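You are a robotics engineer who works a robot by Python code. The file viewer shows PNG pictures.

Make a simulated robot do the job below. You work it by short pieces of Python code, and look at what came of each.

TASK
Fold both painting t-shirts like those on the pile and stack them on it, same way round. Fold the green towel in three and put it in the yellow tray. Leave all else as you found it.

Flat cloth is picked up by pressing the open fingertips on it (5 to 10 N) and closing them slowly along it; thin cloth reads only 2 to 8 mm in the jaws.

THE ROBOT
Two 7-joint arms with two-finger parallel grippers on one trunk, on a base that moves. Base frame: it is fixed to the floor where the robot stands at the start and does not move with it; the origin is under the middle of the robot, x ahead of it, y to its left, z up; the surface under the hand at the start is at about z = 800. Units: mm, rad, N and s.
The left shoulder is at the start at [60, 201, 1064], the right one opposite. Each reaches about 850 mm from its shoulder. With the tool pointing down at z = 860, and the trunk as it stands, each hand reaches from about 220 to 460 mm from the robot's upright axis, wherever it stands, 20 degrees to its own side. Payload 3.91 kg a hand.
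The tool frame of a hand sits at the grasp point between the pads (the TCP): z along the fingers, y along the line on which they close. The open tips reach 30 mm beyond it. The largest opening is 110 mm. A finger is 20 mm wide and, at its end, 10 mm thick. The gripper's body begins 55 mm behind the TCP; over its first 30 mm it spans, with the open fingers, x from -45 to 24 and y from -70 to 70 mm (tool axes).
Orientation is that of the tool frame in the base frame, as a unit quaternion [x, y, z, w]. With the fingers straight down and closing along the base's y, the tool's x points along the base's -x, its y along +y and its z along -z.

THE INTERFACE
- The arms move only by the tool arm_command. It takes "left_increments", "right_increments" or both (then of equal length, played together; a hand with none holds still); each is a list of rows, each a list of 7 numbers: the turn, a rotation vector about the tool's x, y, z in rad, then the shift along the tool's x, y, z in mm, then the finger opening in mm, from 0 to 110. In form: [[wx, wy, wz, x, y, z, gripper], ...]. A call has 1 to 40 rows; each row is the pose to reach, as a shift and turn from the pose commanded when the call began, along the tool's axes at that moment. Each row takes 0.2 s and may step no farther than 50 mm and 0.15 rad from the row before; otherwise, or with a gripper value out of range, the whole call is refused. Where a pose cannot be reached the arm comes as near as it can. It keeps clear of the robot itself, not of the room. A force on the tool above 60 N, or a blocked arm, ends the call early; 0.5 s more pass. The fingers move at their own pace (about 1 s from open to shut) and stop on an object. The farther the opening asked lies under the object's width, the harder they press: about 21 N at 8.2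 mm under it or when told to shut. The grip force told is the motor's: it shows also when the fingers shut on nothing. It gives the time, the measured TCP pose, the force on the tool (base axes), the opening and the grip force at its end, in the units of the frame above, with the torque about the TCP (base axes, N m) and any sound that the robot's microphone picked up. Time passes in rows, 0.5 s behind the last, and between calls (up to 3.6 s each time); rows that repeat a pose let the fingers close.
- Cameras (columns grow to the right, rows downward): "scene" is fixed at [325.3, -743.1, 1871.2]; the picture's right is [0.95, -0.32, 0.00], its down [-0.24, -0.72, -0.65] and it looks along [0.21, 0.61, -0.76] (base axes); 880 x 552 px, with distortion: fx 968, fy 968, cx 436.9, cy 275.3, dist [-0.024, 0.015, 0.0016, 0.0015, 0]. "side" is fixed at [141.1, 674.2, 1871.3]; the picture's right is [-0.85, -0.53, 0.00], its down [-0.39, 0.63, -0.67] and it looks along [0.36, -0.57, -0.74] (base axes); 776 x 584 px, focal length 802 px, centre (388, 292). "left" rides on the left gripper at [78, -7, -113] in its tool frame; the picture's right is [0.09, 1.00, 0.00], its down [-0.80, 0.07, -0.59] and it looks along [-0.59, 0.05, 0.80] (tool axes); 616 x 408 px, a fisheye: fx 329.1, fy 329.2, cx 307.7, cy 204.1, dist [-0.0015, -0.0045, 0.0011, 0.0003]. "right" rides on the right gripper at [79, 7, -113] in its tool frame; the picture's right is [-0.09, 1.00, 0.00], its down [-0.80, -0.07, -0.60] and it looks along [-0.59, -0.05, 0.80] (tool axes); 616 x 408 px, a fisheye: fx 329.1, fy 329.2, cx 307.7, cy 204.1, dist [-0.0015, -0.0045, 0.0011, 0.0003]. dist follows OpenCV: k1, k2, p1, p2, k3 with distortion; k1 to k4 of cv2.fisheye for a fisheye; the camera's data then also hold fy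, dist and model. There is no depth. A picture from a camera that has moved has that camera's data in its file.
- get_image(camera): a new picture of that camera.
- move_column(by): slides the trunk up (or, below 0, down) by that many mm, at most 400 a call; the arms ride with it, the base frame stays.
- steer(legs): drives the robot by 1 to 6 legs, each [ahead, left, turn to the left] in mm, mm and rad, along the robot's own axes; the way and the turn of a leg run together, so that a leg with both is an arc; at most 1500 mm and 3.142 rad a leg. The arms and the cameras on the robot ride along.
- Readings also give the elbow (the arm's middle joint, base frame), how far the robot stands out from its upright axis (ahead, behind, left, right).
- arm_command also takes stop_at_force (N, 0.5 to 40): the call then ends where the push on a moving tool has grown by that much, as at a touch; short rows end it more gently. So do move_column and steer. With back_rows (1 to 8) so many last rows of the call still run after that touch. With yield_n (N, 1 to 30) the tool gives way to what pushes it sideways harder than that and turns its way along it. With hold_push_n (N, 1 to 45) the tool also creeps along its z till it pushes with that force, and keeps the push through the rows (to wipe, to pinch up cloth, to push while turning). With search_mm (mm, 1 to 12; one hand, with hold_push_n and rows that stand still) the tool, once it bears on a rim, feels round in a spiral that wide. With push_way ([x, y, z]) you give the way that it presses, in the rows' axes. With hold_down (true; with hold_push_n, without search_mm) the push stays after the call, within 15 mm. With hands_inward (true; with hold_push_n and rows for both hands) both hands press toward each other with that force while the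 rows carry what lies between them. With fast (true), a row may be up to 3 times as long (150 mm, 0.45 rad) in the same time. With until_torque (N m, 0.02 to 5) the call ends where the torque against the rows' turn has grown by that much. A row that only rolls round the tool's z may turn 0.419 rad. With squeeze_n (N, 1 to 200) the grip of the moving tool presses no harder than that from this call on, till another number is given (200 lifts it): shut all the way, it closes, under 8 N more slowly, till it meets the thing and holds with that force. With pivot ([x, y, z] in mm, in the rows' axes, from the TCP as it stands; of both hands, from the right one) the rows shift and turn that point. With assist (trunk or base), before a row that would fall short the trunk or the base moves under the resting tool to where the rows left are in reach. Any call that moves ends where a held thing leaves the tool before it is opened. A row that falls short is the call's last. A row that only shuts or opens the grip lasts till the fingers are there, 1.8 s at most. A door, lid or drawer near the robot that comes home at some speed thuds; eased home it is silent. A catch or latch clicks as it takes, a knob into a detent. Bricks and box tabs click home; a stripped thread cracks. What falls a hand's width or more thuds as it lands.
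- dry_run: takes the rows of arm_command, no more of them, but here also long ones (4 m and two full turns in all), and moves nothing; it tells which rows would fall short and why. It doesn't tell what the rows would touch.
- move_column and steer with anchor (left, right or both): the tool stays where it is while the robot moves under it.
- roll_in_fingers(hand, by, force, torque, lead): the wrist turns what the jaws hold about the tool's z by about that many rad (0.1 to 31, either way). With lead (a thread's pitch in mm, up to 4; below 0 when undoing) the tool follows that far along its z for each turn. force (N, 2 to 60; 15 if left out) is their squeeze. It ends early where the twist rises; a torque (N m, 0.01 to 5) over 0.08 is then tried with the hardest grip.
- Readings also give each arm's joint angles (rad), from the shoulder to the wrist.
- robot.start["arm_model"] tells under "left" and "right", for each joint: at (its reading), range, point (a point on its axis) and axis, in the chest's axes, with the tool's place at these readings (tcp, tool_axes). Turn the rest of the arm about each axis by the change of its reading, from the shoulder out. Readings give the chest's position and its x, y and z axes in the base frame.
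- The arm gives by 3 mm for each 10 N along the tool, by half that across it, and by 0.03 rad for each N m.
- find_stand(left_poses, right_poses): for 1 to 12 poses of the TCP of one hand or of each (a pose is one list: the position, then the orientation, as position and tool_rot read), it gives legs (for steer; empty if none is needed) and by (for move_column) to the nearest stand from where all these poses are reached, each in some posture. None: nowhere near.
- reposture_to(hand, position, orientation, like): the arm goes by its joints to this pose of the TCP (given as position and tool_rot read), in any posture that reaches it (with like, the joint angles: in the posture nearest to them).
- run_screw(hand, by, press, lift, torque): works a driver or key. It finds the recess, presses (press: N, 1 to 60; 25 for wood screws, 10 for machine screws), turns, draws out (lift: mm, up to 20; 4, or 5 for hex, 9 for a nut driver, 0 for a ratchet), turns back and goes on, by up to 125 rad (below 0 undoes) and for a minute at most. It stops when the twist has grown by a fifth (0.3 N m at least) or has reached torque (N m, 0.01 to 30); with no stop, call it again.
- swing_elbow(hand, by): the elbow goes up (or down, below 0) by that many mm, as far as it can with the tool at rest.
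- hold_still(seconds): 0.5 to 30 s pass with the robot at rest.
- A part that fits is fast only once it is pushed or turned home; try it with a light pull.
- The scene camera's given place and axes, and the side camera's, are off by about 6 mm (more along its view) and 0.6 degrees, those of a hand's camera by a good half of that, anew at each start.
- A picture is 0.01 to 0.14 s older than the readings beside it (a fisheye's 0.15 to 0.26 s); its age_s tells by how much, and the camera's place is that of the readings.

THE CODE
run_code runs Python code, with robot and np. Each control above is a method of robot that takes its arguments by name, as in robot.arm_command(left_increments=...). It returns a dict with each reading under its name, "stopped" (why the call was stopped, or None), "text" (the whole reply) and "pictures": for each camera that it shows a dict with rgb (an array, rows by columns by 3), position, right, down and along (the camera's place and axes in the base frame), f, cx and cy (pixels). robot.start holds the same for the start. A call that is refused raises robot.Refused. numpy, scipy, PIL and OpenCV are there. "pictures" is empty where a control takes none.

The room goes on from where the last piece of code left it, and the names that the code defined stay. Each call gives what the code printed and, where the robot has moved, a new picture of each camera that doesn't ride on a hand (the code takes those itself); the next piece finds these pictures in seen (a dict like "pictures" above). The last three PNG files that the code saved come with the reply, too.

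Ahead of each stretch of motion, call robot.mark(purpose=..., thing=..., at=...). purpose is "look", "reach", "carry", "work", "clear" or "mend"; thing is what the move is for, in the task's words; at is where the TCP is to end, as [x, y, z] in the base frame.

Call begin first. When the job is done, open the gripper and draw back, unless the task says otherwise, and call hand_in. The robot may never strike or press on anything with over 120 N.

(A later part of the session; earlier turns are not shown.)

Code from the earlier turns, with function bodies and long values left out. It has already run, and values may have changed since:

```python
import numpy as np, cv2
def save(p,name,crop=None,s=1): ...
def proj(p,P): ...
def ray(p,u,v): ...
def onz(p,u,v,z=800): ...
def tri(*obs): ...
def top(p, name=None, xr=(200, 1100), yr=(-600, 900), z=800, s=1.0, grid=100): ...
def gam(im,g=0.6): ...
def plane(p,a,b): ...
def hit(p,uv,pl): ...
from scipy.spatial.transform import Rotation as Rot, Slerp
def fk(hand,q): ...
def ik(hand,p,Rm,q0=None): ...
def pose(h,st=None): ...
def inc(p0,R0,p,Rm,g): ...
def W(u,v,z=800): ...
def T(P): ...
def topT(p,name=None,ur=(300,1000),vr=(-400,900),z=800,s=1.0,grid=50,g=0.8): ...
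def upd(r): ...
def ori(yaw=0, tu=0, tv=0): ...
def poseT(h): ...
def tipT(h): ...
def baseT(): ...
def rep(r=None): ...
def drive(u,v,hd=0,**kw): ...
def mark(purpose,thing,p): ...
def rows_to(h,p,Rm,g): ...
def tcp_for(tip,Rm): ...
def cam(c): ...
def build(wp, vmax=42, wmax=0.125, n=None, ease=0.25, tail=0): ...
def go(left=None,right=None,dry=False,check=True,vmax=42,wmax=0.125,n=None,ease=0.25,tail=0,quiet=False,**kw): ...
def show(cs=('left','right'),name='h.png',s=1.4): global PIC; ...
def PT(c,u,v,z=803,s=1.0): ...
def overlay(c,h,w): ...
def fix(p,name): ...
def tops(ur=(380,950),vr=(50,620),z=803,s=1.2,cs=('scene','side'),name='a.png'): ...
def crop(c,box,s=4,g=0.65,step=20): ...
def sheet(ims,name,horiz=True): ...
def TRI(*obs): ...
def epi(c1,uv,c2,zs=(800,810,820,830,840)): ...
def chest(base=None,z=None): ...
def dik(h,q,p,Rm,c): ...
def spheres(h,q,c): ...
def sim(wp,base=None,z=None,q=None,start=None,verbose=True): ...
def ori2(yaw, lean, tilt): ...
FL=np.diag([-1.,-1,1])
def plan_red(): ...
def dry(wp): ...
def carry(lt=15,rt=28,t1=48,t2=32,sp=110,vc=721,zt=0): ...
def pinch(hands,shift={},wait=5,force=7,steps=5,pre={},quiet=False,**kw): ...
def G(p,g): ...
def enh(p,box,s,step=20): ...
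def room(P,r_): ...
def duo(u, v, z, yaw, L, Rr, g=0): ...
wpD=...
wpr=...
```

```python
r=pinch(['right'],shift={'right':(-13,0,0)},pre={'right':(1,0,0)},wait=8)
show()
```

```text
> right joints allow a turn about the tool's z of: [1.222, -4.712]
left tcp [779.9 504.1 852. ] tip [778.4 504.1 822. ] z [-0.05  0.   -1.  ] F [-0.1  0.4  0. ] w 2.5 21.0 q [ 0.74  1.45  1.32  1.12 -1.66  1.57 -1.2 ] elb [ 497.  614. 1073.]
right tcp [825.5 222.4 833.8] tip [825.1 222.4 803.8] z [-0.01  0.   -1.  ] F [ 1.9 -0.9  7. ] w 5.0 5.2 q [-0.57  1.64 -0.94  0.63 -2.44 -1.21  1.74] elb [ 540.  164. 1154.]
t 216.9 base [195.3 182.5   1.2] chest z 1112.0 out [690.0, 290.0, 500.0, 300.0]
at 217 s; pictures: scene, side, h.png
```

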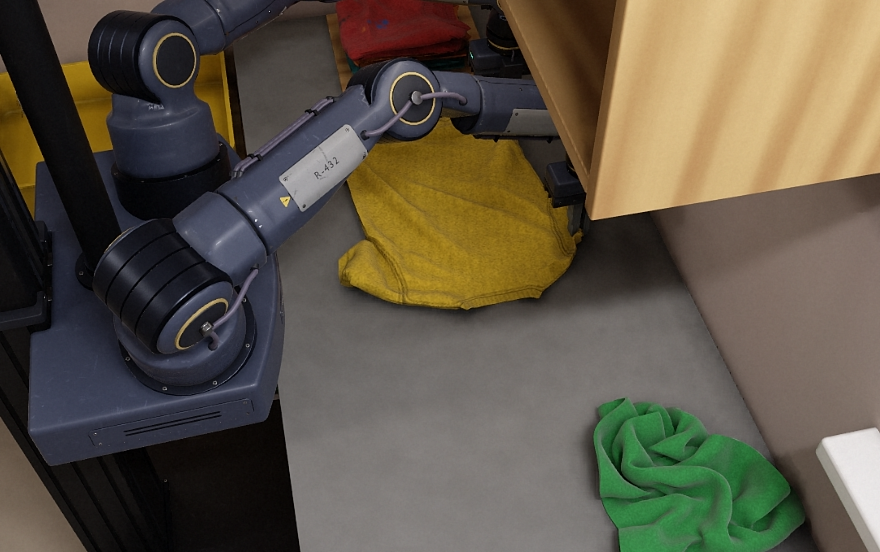

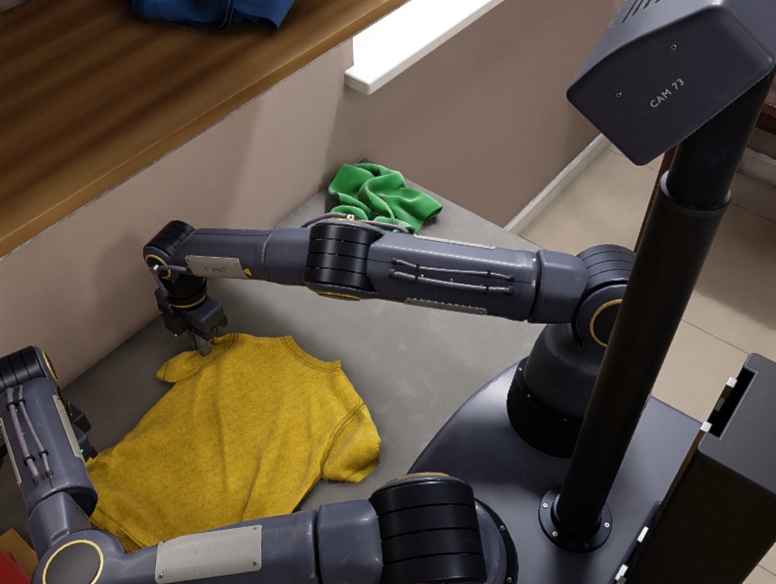

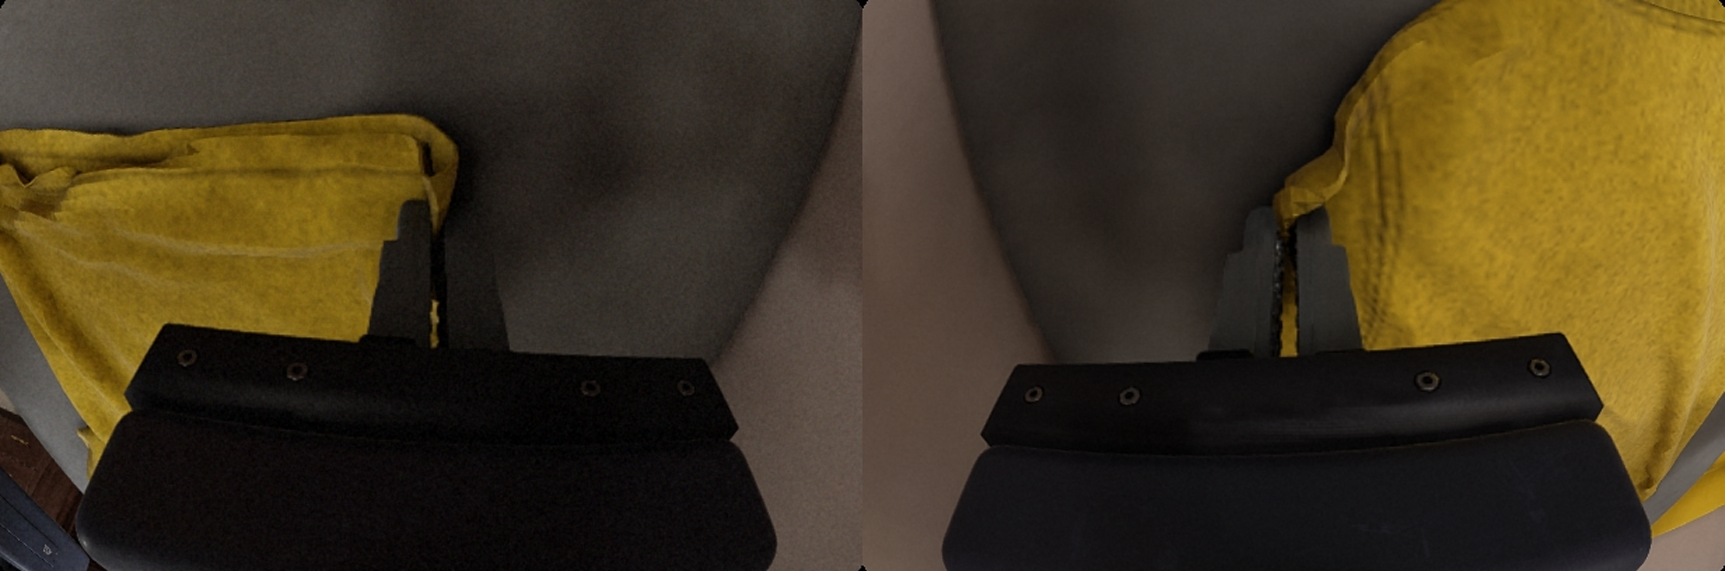

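```python
wpF={'left':[((778,504,824),ori(-90,-2,0),0),((770,504,838),ori(-89,5,0),0),((746,503,848),ori(-88,14,0),0),((716,502,844),ori(-87,24,0),0),((698,501,830),ori(-87,32,0),0),((692,501,819),ori(-87,35,0),0)],
     'right':[((825,222,816),ori(91,0,0),0),((808,221,851),ori(92,6,0),0),((765,218,873),ori(93,15,0),0),((716,215,865),ori(93,25,0),0),((688,213,840),ori(93,32,0),0),((680,213,821),ori(93,35,0),0)]}
_=sim(wpF)
mark('work','yellow painting t-shirt',(686,357,820))
r=go(**wpF,vmax=20,squeeze_n=30)
show()
tops(ur=(340,950),vr=(-100,620),z=803,s=1.1)
```

```text
0 arm-arm 160 | l err 0 cup/wallL/wallB/tab [248 163  88  96] q [ 0.7  1.5  1.3  1.1 -1.7  1.6 -1.2] | r err 0 cup/wallL/wallB/tab [151 569  45  81] q [-0.6  1.6 -0.9  0.6 -2.4 -1.2  1.7]
1 arm-arm 160 | l err 0 cup/wallL/wallB/tab [248 139  91  99] q [ 0.8  1.4  1.3  1.3 -1.7  1.5 -1.1] | r err 0 cup/wallL/wallB/tab [116 570  49  94] q [-0.7  1.5 -0.9  1.  -2.4 -1.   1.6]
2 arm-arm 155 | l err 0 cup/wallL/wallB/tab [244 108 115 108] q [ 1.   1.4  1.4  1.6 -1.8  1.4 -0.9] | r err 0 cup/wallL/wallB/tab [112 565  82 122] q [-1.   1.4 -0.9  1.4 -2.4 -0.7  1.5]
3 arm-arm 142 | l err 0 cup/wallL/wallB/tab [246  84 158  92] q [ 1.2  1.4  1.4  1.9 -2.   1.2 -0.8] | r err 0 cup/wallL/wallB/tab [124 557 144 111] q [-1.1  1.3 -0.8  1.7 -2.3 -0.3  1.4]
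4 arm-arm 143 | l err 0 cup/wallL/wallB/tab [265  76 206  65] q [ 1.3  1.5  1.3  2.  -2.2  1.1 -0.7] | r err 0 cup/wallL/wallB/tab [137 558 210  75] q [-1.1  1.2 -0.6  1.9 -2.2  0.   1.4]
5 arm-arm 160 | l err 0 cup/wallL/wallB/tab [295  76 238  49] q [ 1.3  1.5  1.3  2.  -2.3  1.1 -0.7] | r err 0 cup/wallL/wallB/tab [122 570 249  51] q [-1.   1.3 -0.5  1.9 -2.3  0.2  1.4]
  > left joints allow a turn about the tool's z of: [3.665, -4.189]
  > right joints allow a turn about the tool's z of: [3.142, -5.061]
left tcp [674.4 501.7 843.7] tip [691.5 501.5 819.1] z [ 0.57 -0.01 -0.82] F [-0.   0.3  0.1] w 2.5 20.4 q [ 1.35  1.48  1.31  2.04 -2.31  1.08 -0.7 ] elb [ 319.  704. 1028.]
right tcp [660.7 213.2 843.5] tip [677.8 213.2 818.8] z [ 0.57  0.   -0.82] F [-0.2 -0.4  0.7] w 4.3 3.3 q [-1.    1.25 -0.52  1.9  -2.24  0.23  1.4 ] elb [ 429.  201. 1303.]
t 220.2 base [195.3 182.5   1.2] chest z 1111.1 out [510.0, 290.0, 600.0, 300.0]
at 220 s; pictures: scene, side, h.png, a.png
```

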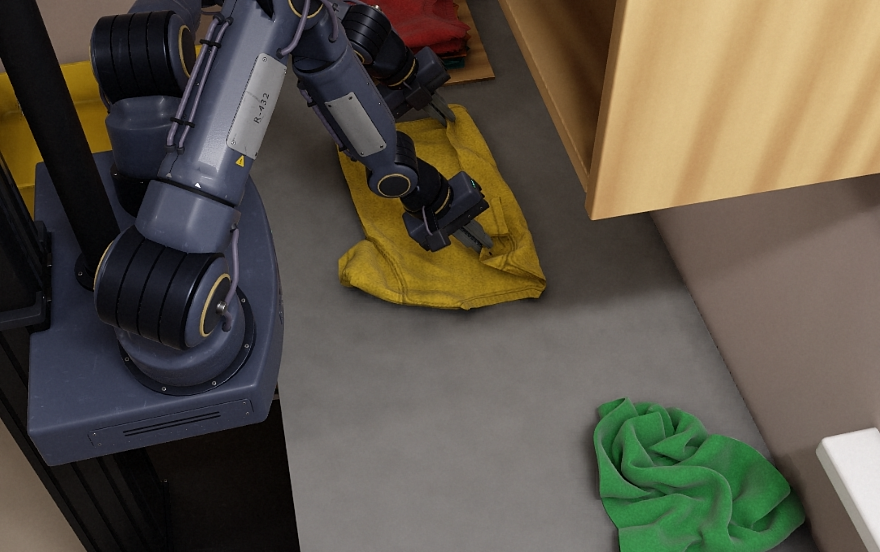

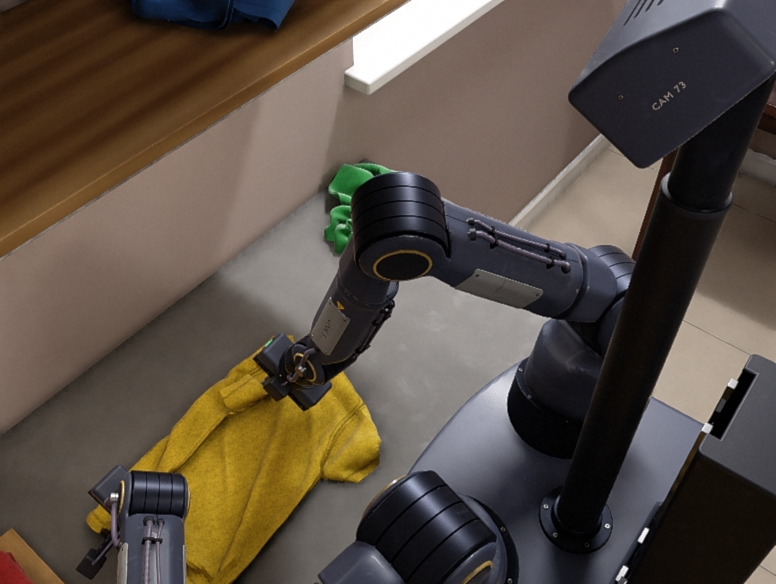

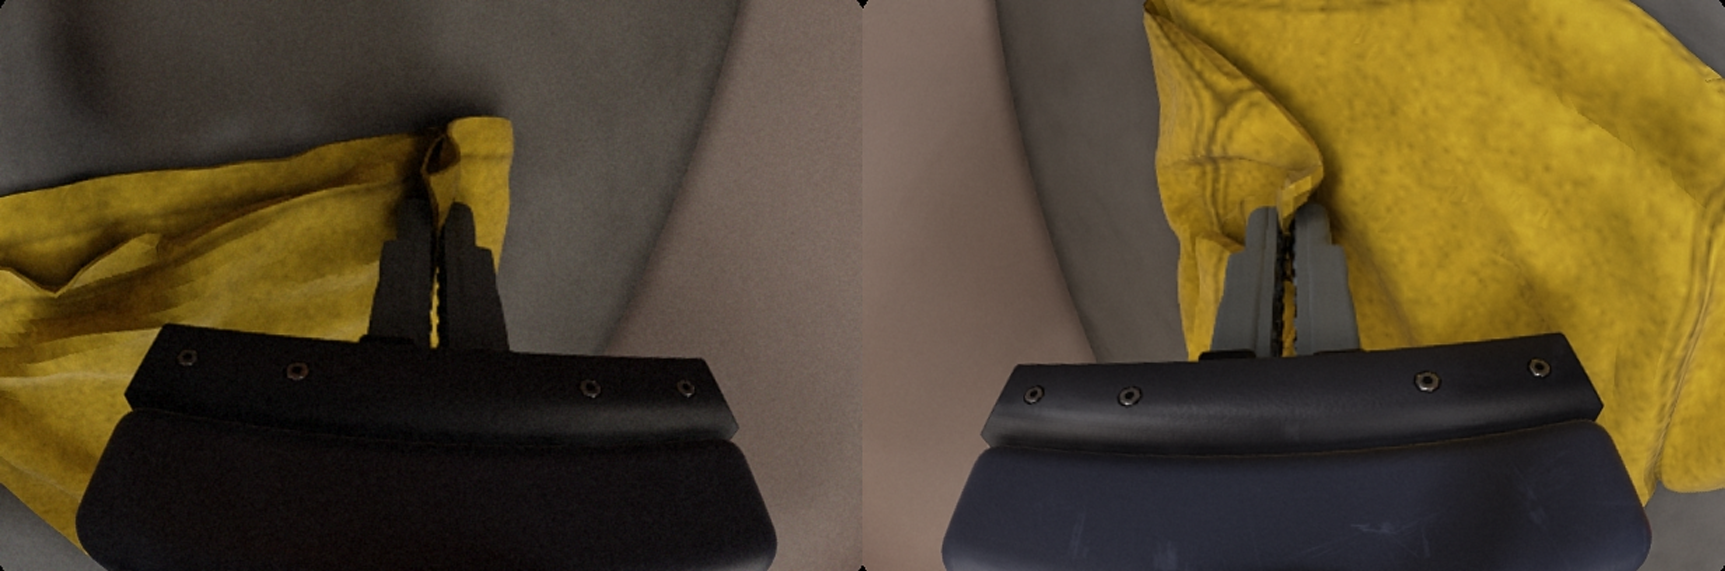

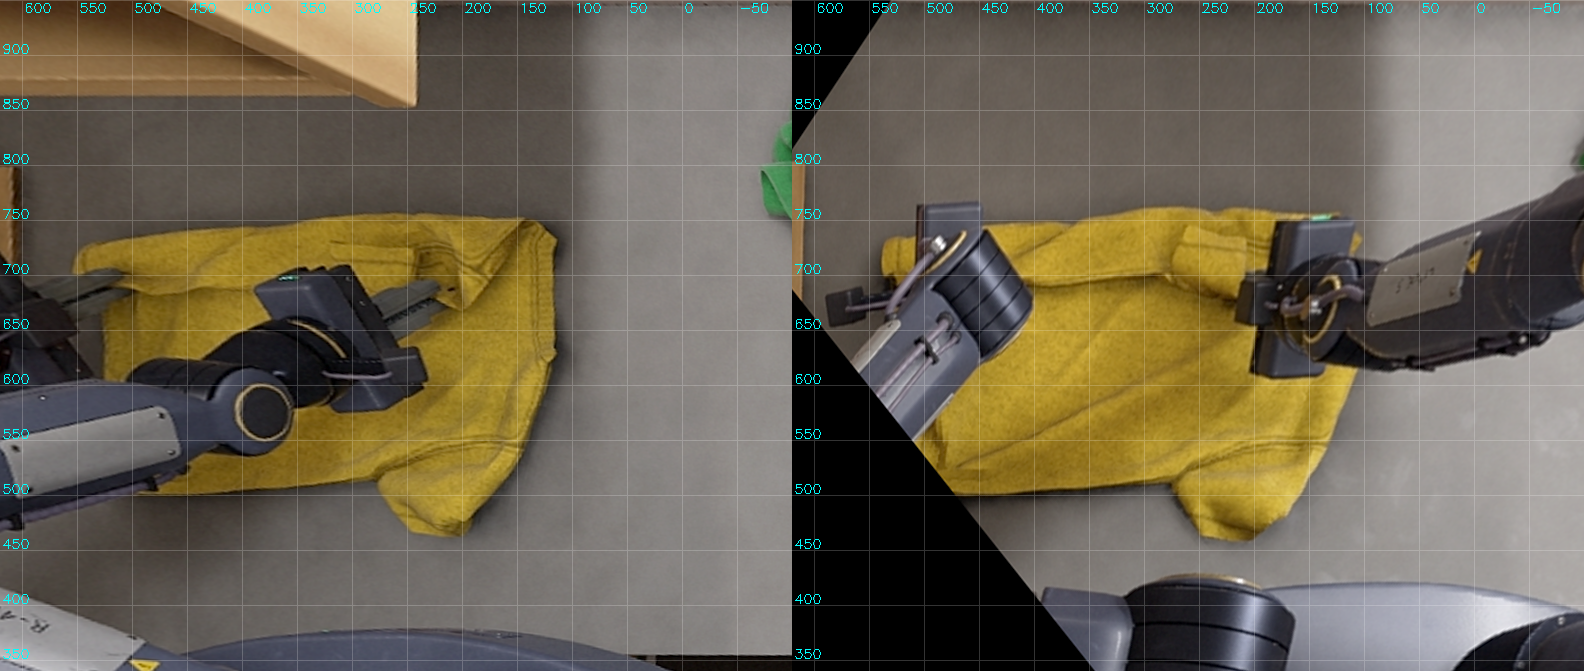

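```python
rel={'left':[((689,501,818),ori(-87,35,0),14),((680,501,821),ori(-87,35,0),20),((664,500,836),ori(-87,33,0),26)],
     'right':[((676,213,820),ori(93,35,0),14),((667,212,824),ori(93,35,0),20),((651,211,840),ori(93,33,0),26)]}
nxt={'left':[((590,498,868),ori(-87,18,0),40),((520,497,855),ori(-87,4,0),44)],
     'right':[((570,205,872),ori(93,18,0),44),((484,198,860),ori(95,4,0),48)]}
_=sim({h:rel[h]+nxt[h] for h in rel}); print(dry({h:rel[h]+nxt[h] for h in rel}))
mark('clear','yellow painting t-shirt',(657,355,838))
r=go(**rel,vmax=12,n=7,quiet=True)
mark('reach','yellow painting t-shirt',(500,350,855))
r=go(**nxt)
show()
tops(ur=(340,950),vr=(-100,620),z=803,s=1.1)
```

```text
0 arm-arm 163 | l err 0 cup/wallL/wallB/tab [311  74 250  48] q [ 1.4  1.5  1.3  2.  -2.3  1.1 -0.7] | r err 0 cup/wallL/wallB/tab [122 576 264  50] q [-1.   1.3 -0.5  1.9 -2.2  0.2  1.4]
1 arm-arm 163 | l err 0 cup/wallL/wallB/tab [313  73 253  49] q [ 1.4  1.5  1.3  2.1 -2.3  1.1 -0.7] | r err 0 cup/wallL/wallB/tab [123 576 266  50] q [-1.   1.2 -0.5  1.9 -2.2  0.3  1.4]
2 arm-arm 162 | l err 0 cup/wallL/wallB/tab [295  68 262  54] q [ 1.4  1.4  1.3  2.1 -2.3  1.1 -0.7] | r err 0 cup/wallL/wallB/tab [127 576 276  56] q [-1.1  1.2 -0.6  2.  -2.2  0.2  1.4]
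3 arm-arm 139 | l err 0 cup/wallL/wallB/tab [244  60 278  77] q [ 1.4  1.3  1.5  2.2 -1.9  1.3 -0.7] | r err 0 cup/wallL/wallB/tab [150 567 293  80] q [-1.4  1.1 -0.8  2.1 -2.2 -0.3  1.4]
4 arm-arm 135 | l err 0 cup/wallL/wallB/tab [244  59 321 124] q [ 1.4  1.2  1.4  2.3 -1.7  1.4 -0.7] | r err 0 cup/wallL/wallB/tab [207 569 344 128] q [-1.4  1.1 -0.7  2.2 -2.2 -0.5  1.5]
every row is in reach
  > left joints allow a turn about the tool's z of: [2.269, -3.84]
  > right joints allow a turn about the tool's z of: [1.745, -4.887]
left tcp [517.3 497.1 884.9] tip [519.6 497.1 855. ] z [ 0.07  0.   -1.  ] F [-0.2  0.5  0.1] w 43.7 0.1 q [ 1.44  1.22  1.43  2.27 -1.68  1.44 -0.71] elb [ 285.  719. 1115.]
right tcp [481.1 197.9 890.9] tip [483.2 197.7 861. ] z [ 0.07 -0.01 -1.  ] F [-0.5 -0.5  0.7] w 47.1 0.1 q [-1.41  1.09 -0.77  2.18 -2.19 -0.48  1.45] elb [ 303.  205. 1362.]
t 224.0 base [195.3 182.5   1.2] chest z 1112.1 out [380.0, 290.0, 610.0, 290.0]
at 224 s; pictures: scene, side, h.png, a.png
```

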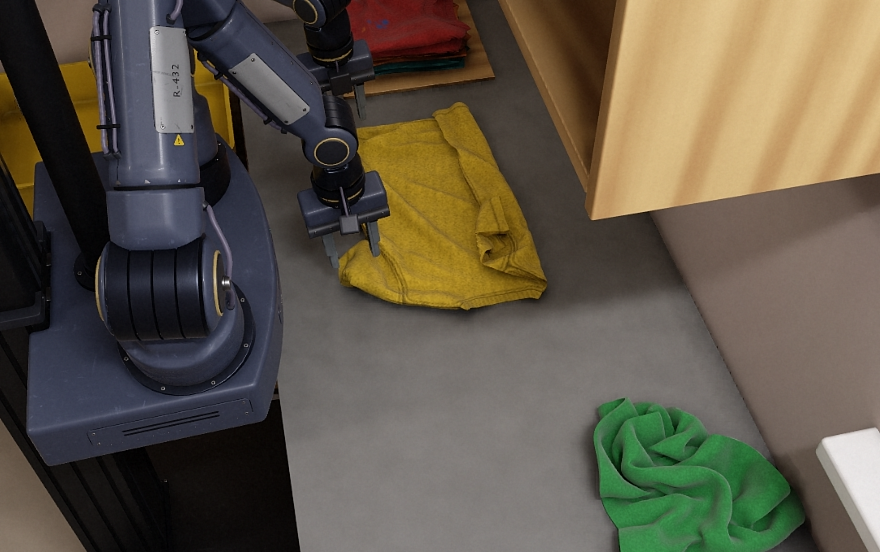

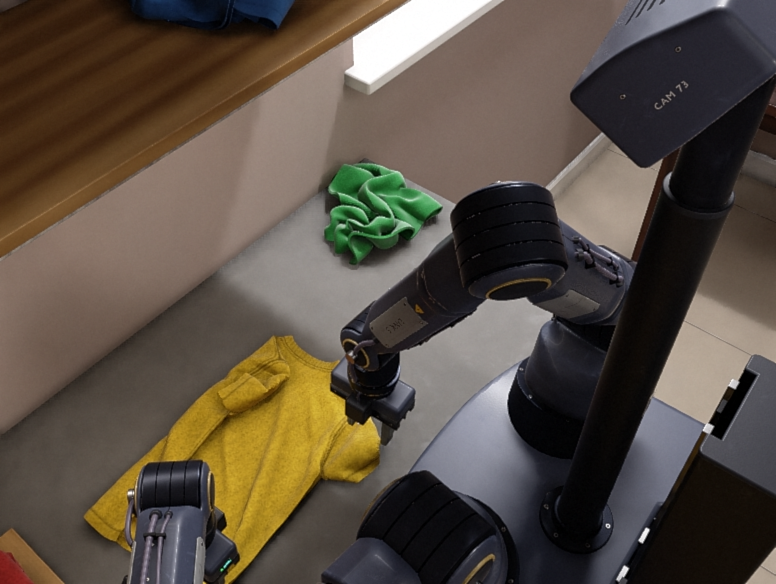

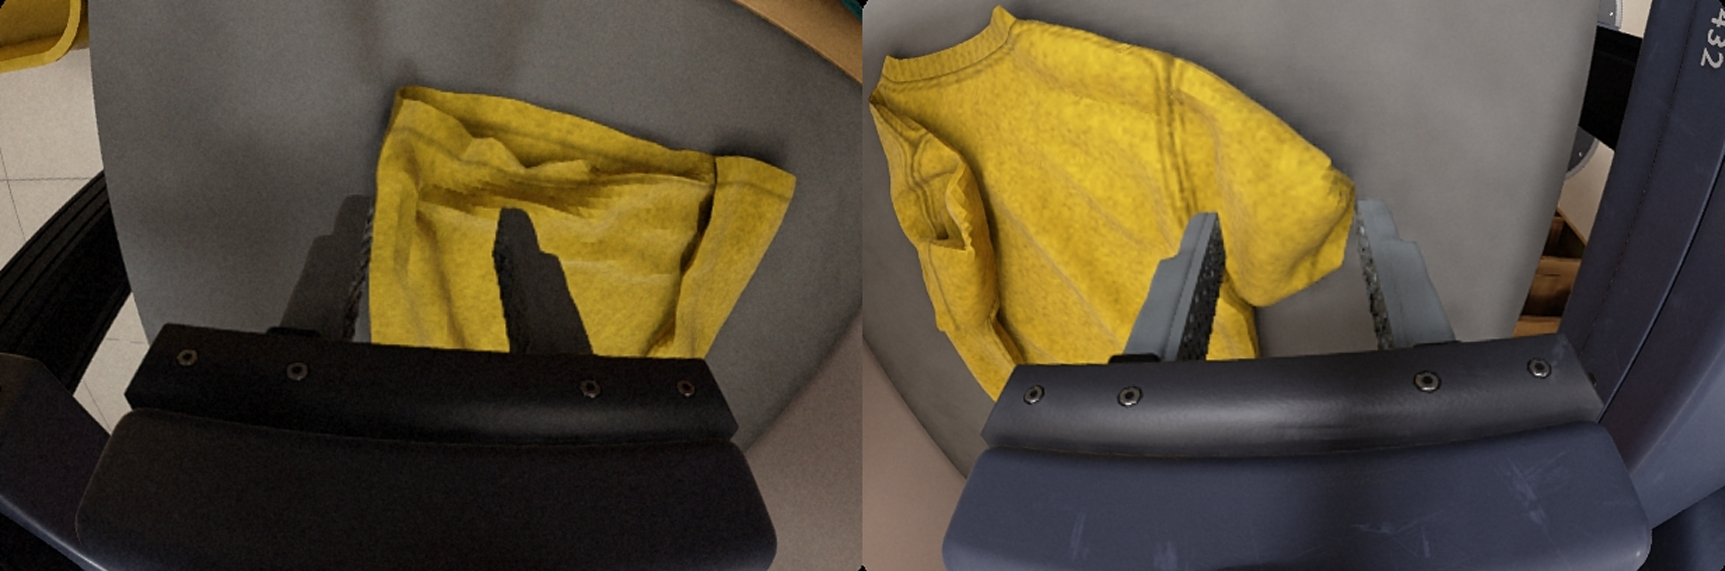

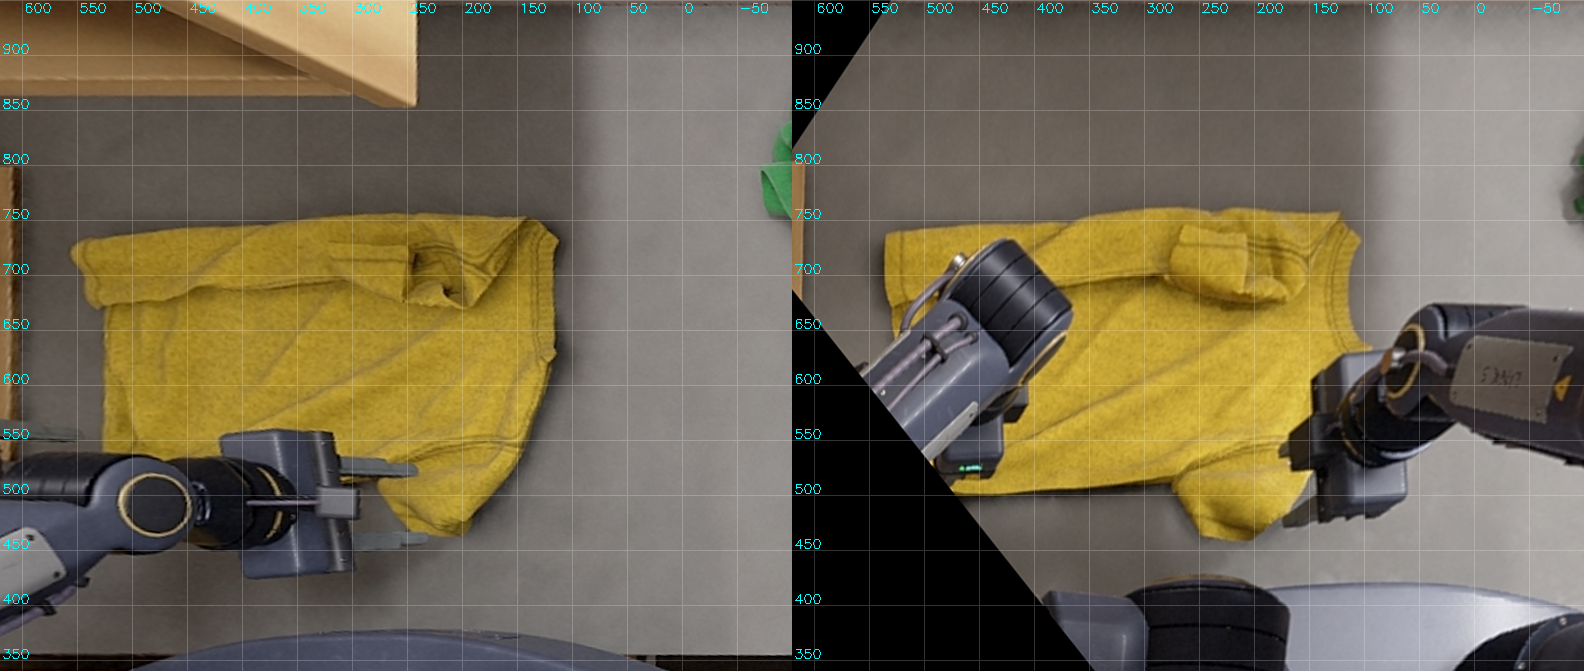

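```python
for p in [(400,90),(385,135),(375,180),(370,280),(520,100),(715,158),(795,178)]: print('L',p,PT('left',*p,804,1.4))
for p in [(1352,182),(1342,265),(1328,157),(1250,105),(1175,58),(1260,305),(1002,8),(885,58)]: print('R',p,PT('right',p[0]-862,p[1],808,1.4))
sheet([topT(PIC['left'],None,(430,780),(400,600),804,2.2),topT(PIC['right'],None,(430,780),(80,330),808,2.2)],'a.png')
```

```text
L (400, 90) [502.4 533.5 804. ]
L (385, 135) [498.2 512.9 804. ]
L (375, 180) [495.6 491.1 804. ]
L (370, 280) [496.7 435.4 804. ]
L (520, 100) [553.4 535.9 804. ]
L (715, 158) [665.2 529.3 804. ]
L (795, 178) [734.8 532.5 804. ]
R (1352, 182) [457.2 201.8 808. ]
R (1342, 265) [459.1 247.6 808. ]
R (1328, 157) [468.7 190.1 808. ]
R (1250, 105) [503.1 166.4 808. ]
R (1175, 58) [535.1 143.9 808. ]
R (1260, 305) [502.1 275.8 808. ]
R (1002, 8) [622.1 106.4 808. ]
R (885, 58) [719.4 110.9 808. ]
at 224 s; pictures: a.png
```

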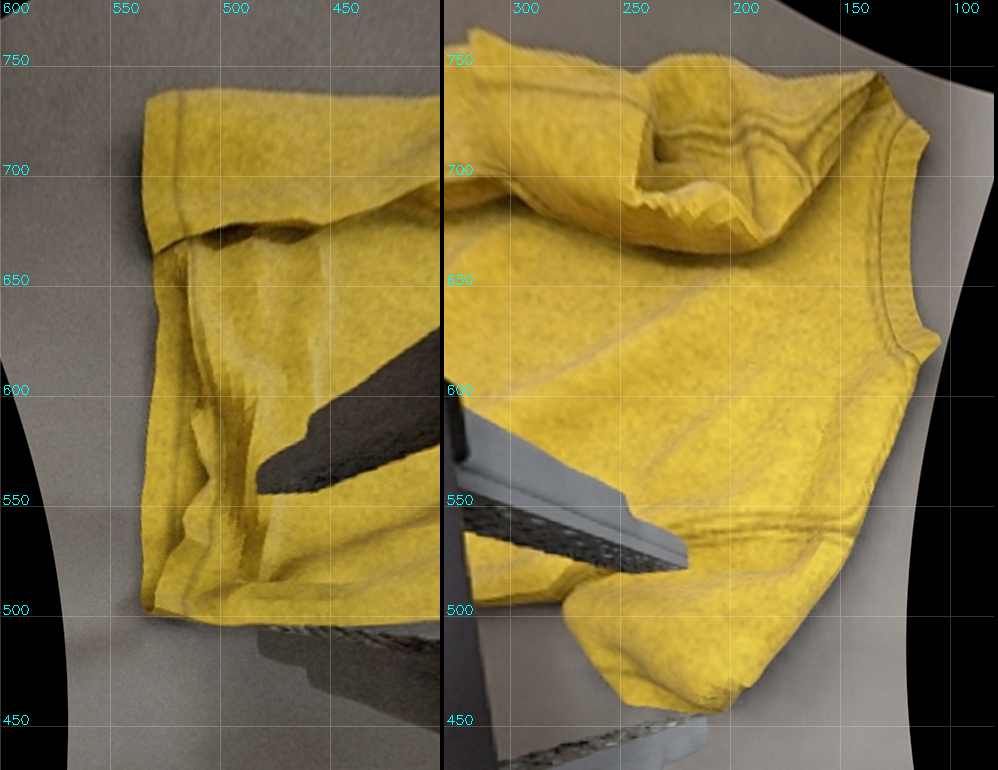

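```python
mark('reach','yellow painting t-shirt',(492,355,803))
r=go(left=[((511,502,832),ori(-88,3,0),44),((509,503,818),ori(-88,3,0),44)],right=[((475,206,838),ori(95,3,0),48),((473,208,822),ori(95,3,0),48)],quiet=True)
r=pinch(['left','right'],shift={'left':(15,0,0),'right':(15,1,0)},wait=6)
show()
```

```text
> left joints allow a turn about the tool's z of: [2.269, -4.014]
  > right joints allow a turn about the tool's z of: [1.92, -5.061]
left tcp [521.9 503.1 832. ] tip [523.4 503.  802. ] z [ 0.05 -0.   -1.  ] F [-3.9  1.   6.4] w 3.7 4.0 q [ 1.43  1.3   1.27  2.2  -1.82  1.38 -0.76] elb [ 291.  718. 1085.]
right tcp [486.8 209.4 834.4] tip [488.3 209.5 804.4] z [ 0.05  0.   -1.  ] F [-2.1 -0.7  4.9] w 6.2 7.3 q [-1.25  1.21 -0.6   2.11 -2.06 -0.35  1.33] elb [ 356.  223. 1327.]
t 228.1 base [195.2 182.5   1.2] chest z 1111.1 out [390.0, 290.0, 610.0, 290.0]
at 228 s; pictures: scene, side, h.png
```

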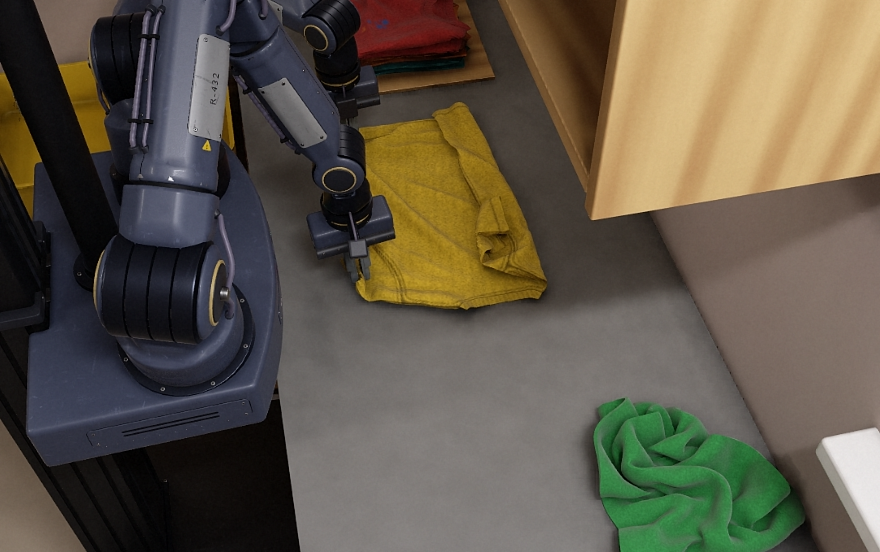

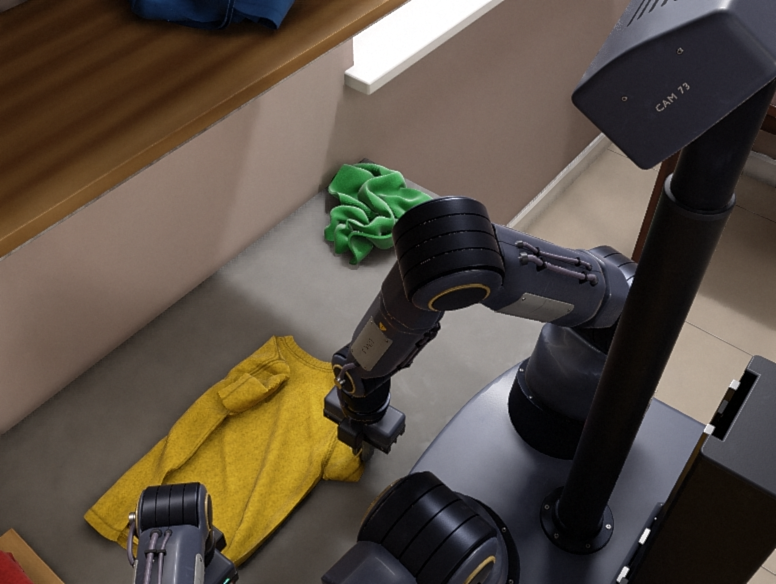

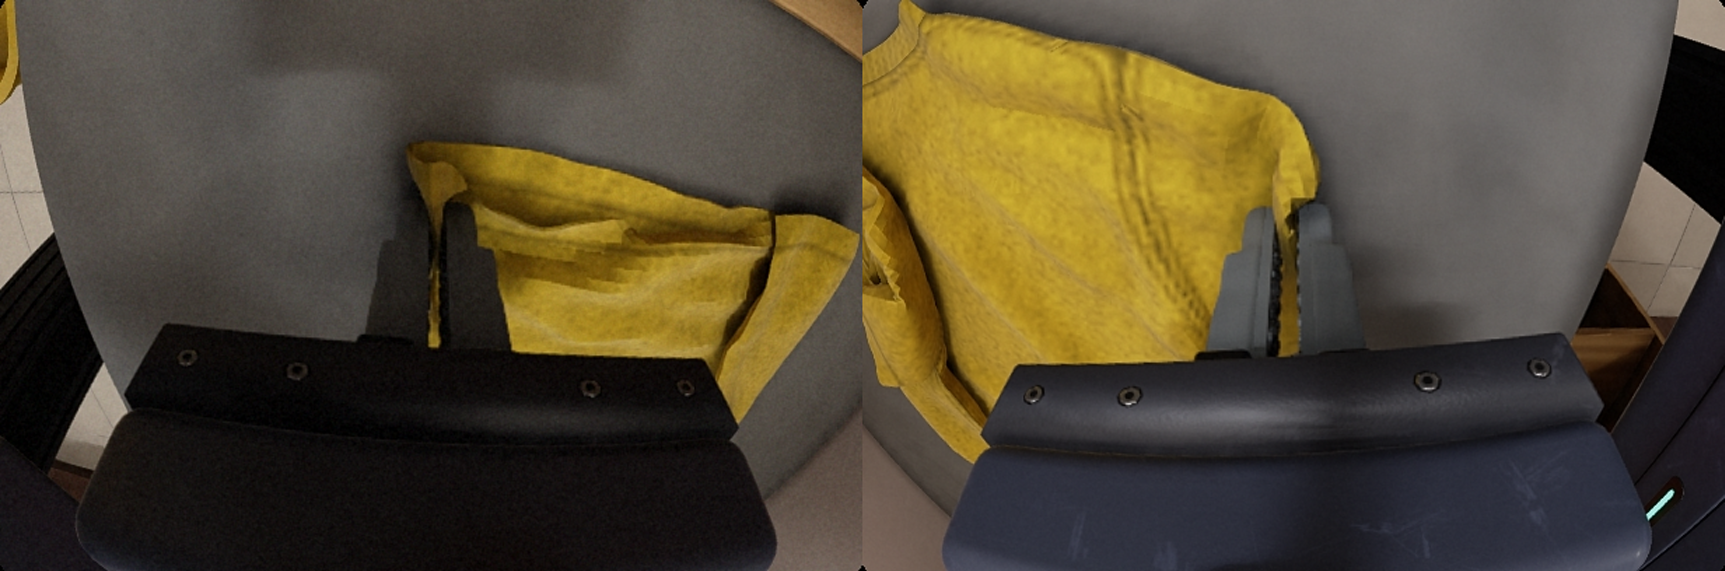

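```python
wpF={'left':[((523,503,812),ori(-88,2,0),0),((532,503,832),ori(-88,-5,0),0),((556,504,846),ori(-87,-14,0),0),((586,505,843),ori(-87,-24,0),0),((603,505,830),ori(-87,-32,0),0),((609,506,819),ori(-87,-35,0),0)],
     'right':[((488,209,815),ori(95,2,0),0),((508,210,862),ori(95,-5,0),0),((566,213,891),ori(94,-14,0),0),((630,215,881),ori(94,-24,0),0),((669,217,848),ori(94,-32,0),0),((680,217,827),ori(94,-35,0),0)]}
_=sim(wpF)
mark('work','yellow painting t-shirt',(645,361,822))
r=go(**wpF,vmax=20,squeeze_n=30)
show()
tops(ur=(340,950),vr=(-100,620),z=803,s=1.1)
```

```text
0 arm-arm 123 | l err 0 cup/wallL/wallB/tab [287  60 351  76] q [ 1.4  1.3  1.3  2.2 -1.8  1.4 -0.8] | r err 0 cup/wallL/wallB/tab [188 555 387  78] q [-1.3  1.2 -0.6  2.1 -2.1 -0.4  1.4]
1 arm-arm 127 | l err 0 cup/wallL/wallB/tab [260  60 328  88] q [ 1.3  1.3  1.3  2.1 -1.6  1.5 -0.8] | r err 0 cup/wallL/wallB/tab [188 556 353  94] q [-1.3  1.1 -0.8  2.  -2.3 -0.7  1.5]
2 arm-arm 154 | l err 0 cup/wallL/wallB/tab [246  66 280 103] q [ 1.2  1.3  1.3  1.9 -1.5  1.6 -0.8] | r err 0 cup/wallL/wallB/tab [135 567 270 135] q [-1.1  1.2 -0.9  1.7 -2.4 -1.1  1.5]
3 arm-arm 166 | l err 0 cup/wallL/wallB/tab [248  82 212  90] q [ 1.   1.3  1.2  1.6 -1.4  1.8 -0.9] | r err 0 cup/wallL/wallB/tab [101 575 168 129] q [-0.9  1.3 -0.8  1.3 -2.5 -1.4  1.6]
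4 arm-arm 171 | l err 0 cup/wallL/wallB/tab [252 107 166  65] q [ 0.9  1.4  1.2  1.4 -1.3  1.9 -1. ] | r err 0 cup/wallL/wallB/tab [100 575 100  83] q [-0.6  1.5 -0.8  0.9 -2.5 -1.6  1.6]
5 arm-arm 172 | l err 0 cup/wallL/wallB/tab [253 130 149  49] q [ 0.8  1.4  1.1  1.3 -1.3  1.9 -1. ] | r err 0 cup/wallL/wallB/tab [124 575  78  57] q [-0.6  1.6 -0.8  0.7 -2.5 -1.7  1.7]
  > left joints allow a turn about the tool's z of: [1.92, -5.411]
  > right joints allow a turn about the tool's z of: [1.396, -4.712]
left tcp [628.1 506.1 842.3] tip [611.  506.1 817.6] z [-0.57  0.   -0.82] F [-0.1  0.1  0. ] w 3.4 3.6 q [ 0.76  1.27  0.92  1.32 -1.16  1.74 -1.09] elb [ 482.  632. 1128.]
right tcp [698.1 217.5 849.8] tip [681.  217.4 825.2] z [-0.57 -0.   -0.82] F [-0.3 -0.   0.5] w 4.7 20.9 q [-0.57  1.6  -0.8   0.73 -2.46 -1.68  1.68] elb [ 541.  160. 1164.]
t 232.1 base [195.3 182.5   1.2] chest z 1111.0 out [680.0, 290.0, 520.0, 300.0]
at 232 s; pictures: scene, side, h.png, a.png
```

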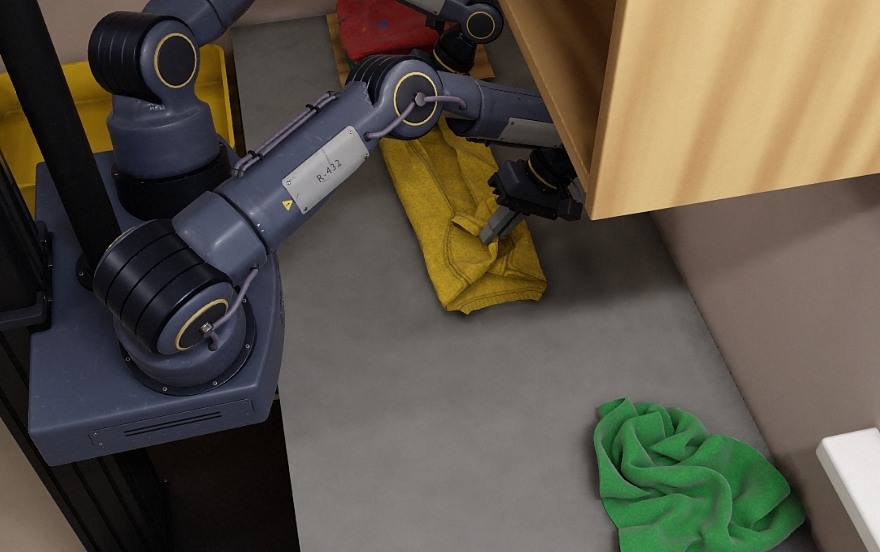

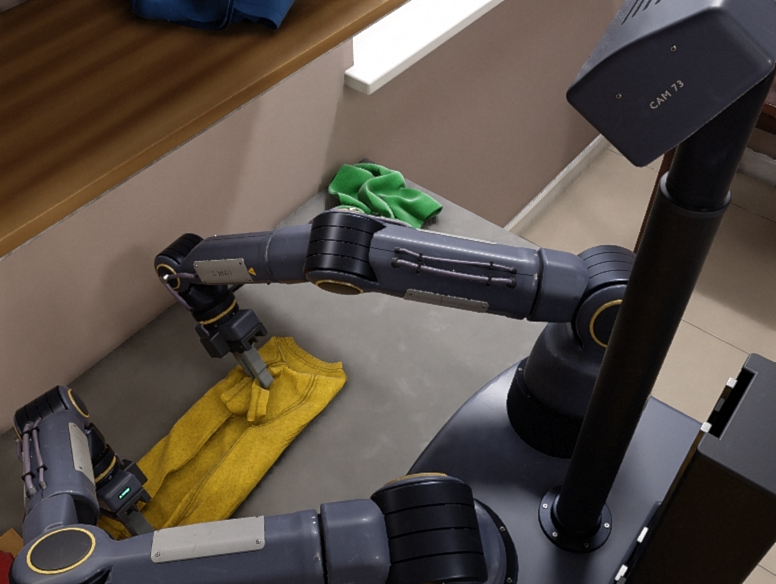

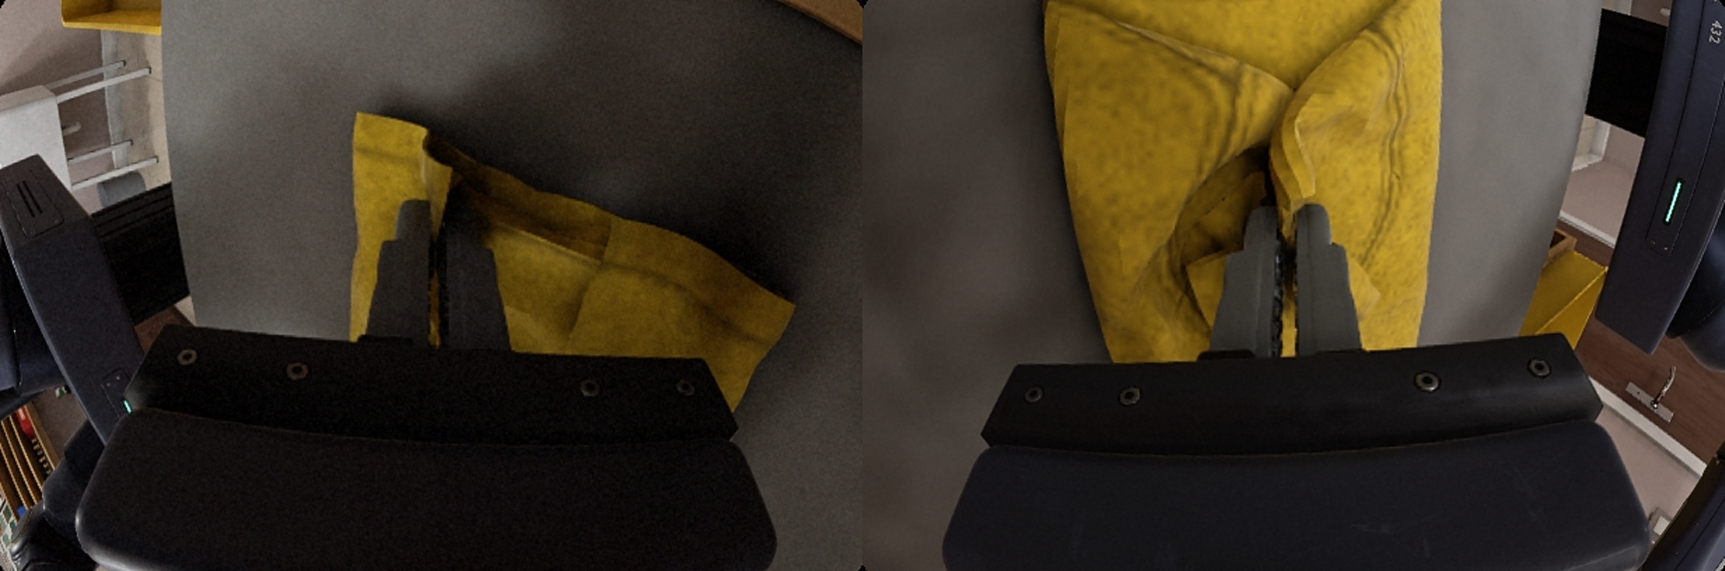

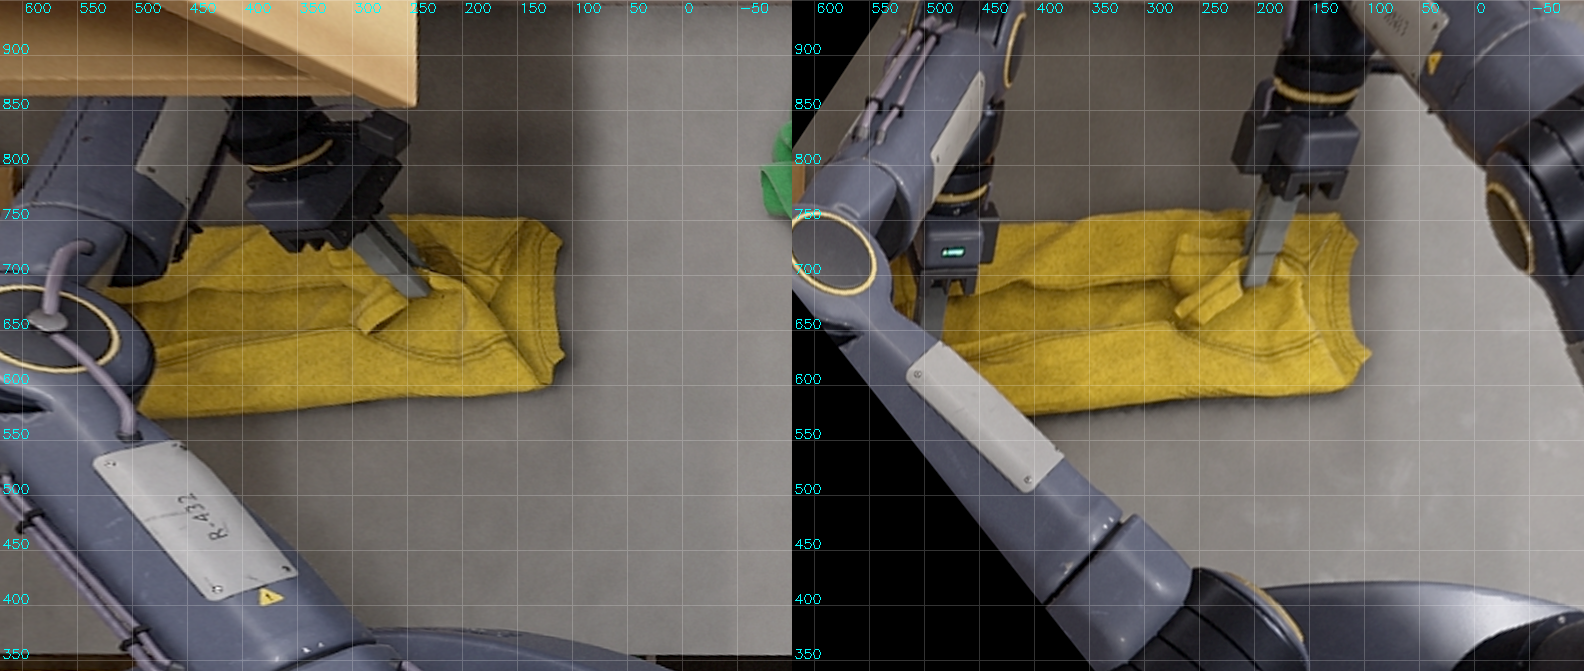

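```python
print(PT('left',357,113,808,1.4),PT('left',425,128,808,1.4),PT('left',620,218,808,1.4),PT('left',795,305,808,1.4))
B2=(203,239,3.0); b0=baseT()
def before(w,b0,b1):
    # pose that, riding with the base from b0 to b1, ends at w
    Rz=Rot.from_euler('z',b0[2]-b1[2],degrees=True).as_matrix()
    p=Rz@(np.array(w[0],float)-np.array([b1[0],b1[1],0]))+np.array([b0[0],b0[1],0])
    return (tuple(p),Rz@w[1],w[2])
hovL=((592,521,862),ori2(0,-20,-3),46); hovR=((708,521,862),ori2(0,-5,-3)@FL,46)
rel={'left':[((612,506,818),ori(-87,-35,0),14),((621,506,822),ori(-87,-35,0),20),((636,507,838),ori(-87,-33,0),26)],
     'right':[((683,217,827),ori(94,-35,0),14),((691,218,833),ori(94,-35,0),20),((705,219,851),ori(94,-33,0),26)]}
nxt={'left':[((618,495,872),ori(-55,-5,0),36),((598,470,875),ori(-15,16,-2),44),before(hovL,b0,B2)],
     'right':[((715,270,885),ori(120,-15,0),36),((712,380,885),ori(160,0,-2),44),before(hovR,b0,B2)]}
wp={h:rel[h]+nxt[h] for h in rel}
q=sim(wp); print(dry(wp))
_=sim({'left':[hovL,((592,523,817),)+hovL[1:]],'right':[hovR,((708,523,817),)+hovR[1:]]},base=B2,q=q,start={'left':hovL,'right':hovR}) if False else None
```

```text
[561.5 534.2 808. ] [594.5 536.8 808. ] [668.1 532.5 808. ] [729.2 533.  808. ]
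0 arm-arm 173 | l err 0 cup/wallL/wallB/tab [205 146 146  48] q [ 0.7  1.3  0.9  1.3 -1.2  1.8 -1.1] | r err 0 cup/wallL/wallB/tab [147 573  75  57] q [-0.5  1.6 -0.8  0.7 -2.5 -1.7  1.7]
1 arm-arm 172 | l err 0 cup/wallL/wallB/tab [203 151 137  48] q [ 0.7  1.3  0.9  1.2 -1.2  1.8 -1.1] | r err 0 cup/wallL/wallB/tab [153 574  67  58] q [-0.5  1.6 -0.8  0.6 -2.5 -1.7  1.7]
2 arm-arm 172 | l err 0 cup/wallL/wallB/tab [194 155 129  54] q [ 0.7  1.3  0.9  1.2 -1.2  1.8 -1.1] | r err 0 cup/wallL/wallB/tab [150 573  60  66] q [-0.5  1.6 -0.8  0.6 -2.5 -1.8  1.7]
3 arm-arm 131 | l err 0 cup/wallL/wallB/tab [184 112 143  81] q [ 1.   1.   1.   1.8 -1.3  1.3 -0.3] | r err 0 cup/wallL/wallB/tab [108 521  66  93] q [-0.8  1.4 -0.8  0.9 -2.5 -1.4  1.3]
4 arm-arm 56 | l err 0 cup/wallL/wallB/tab [186 104 254 144] q [ 1.1  0.8  1.1  2.2 -1.6  0.8  0.7] | r err 0 cup/wallL/wallB/tab [112 393 125 149] q [-0.9  1.5 -0.7  0.7 -2.7 -1.3  0.9]
5 arm-arm 28 | l err 0 cup/wallL/wallB/tab [214  98 329 130] q [ 1.1  0.9  1.   2.3 -1.8  0.8  1.1] | r err 0 cup/wallL/wallB/tab [150 323 138 133] q [-0.9  1.7 -0.7  0.3 -2.7 -1.4  0.8]
every row is in reach
at 232 s; pictures: scene, side
```

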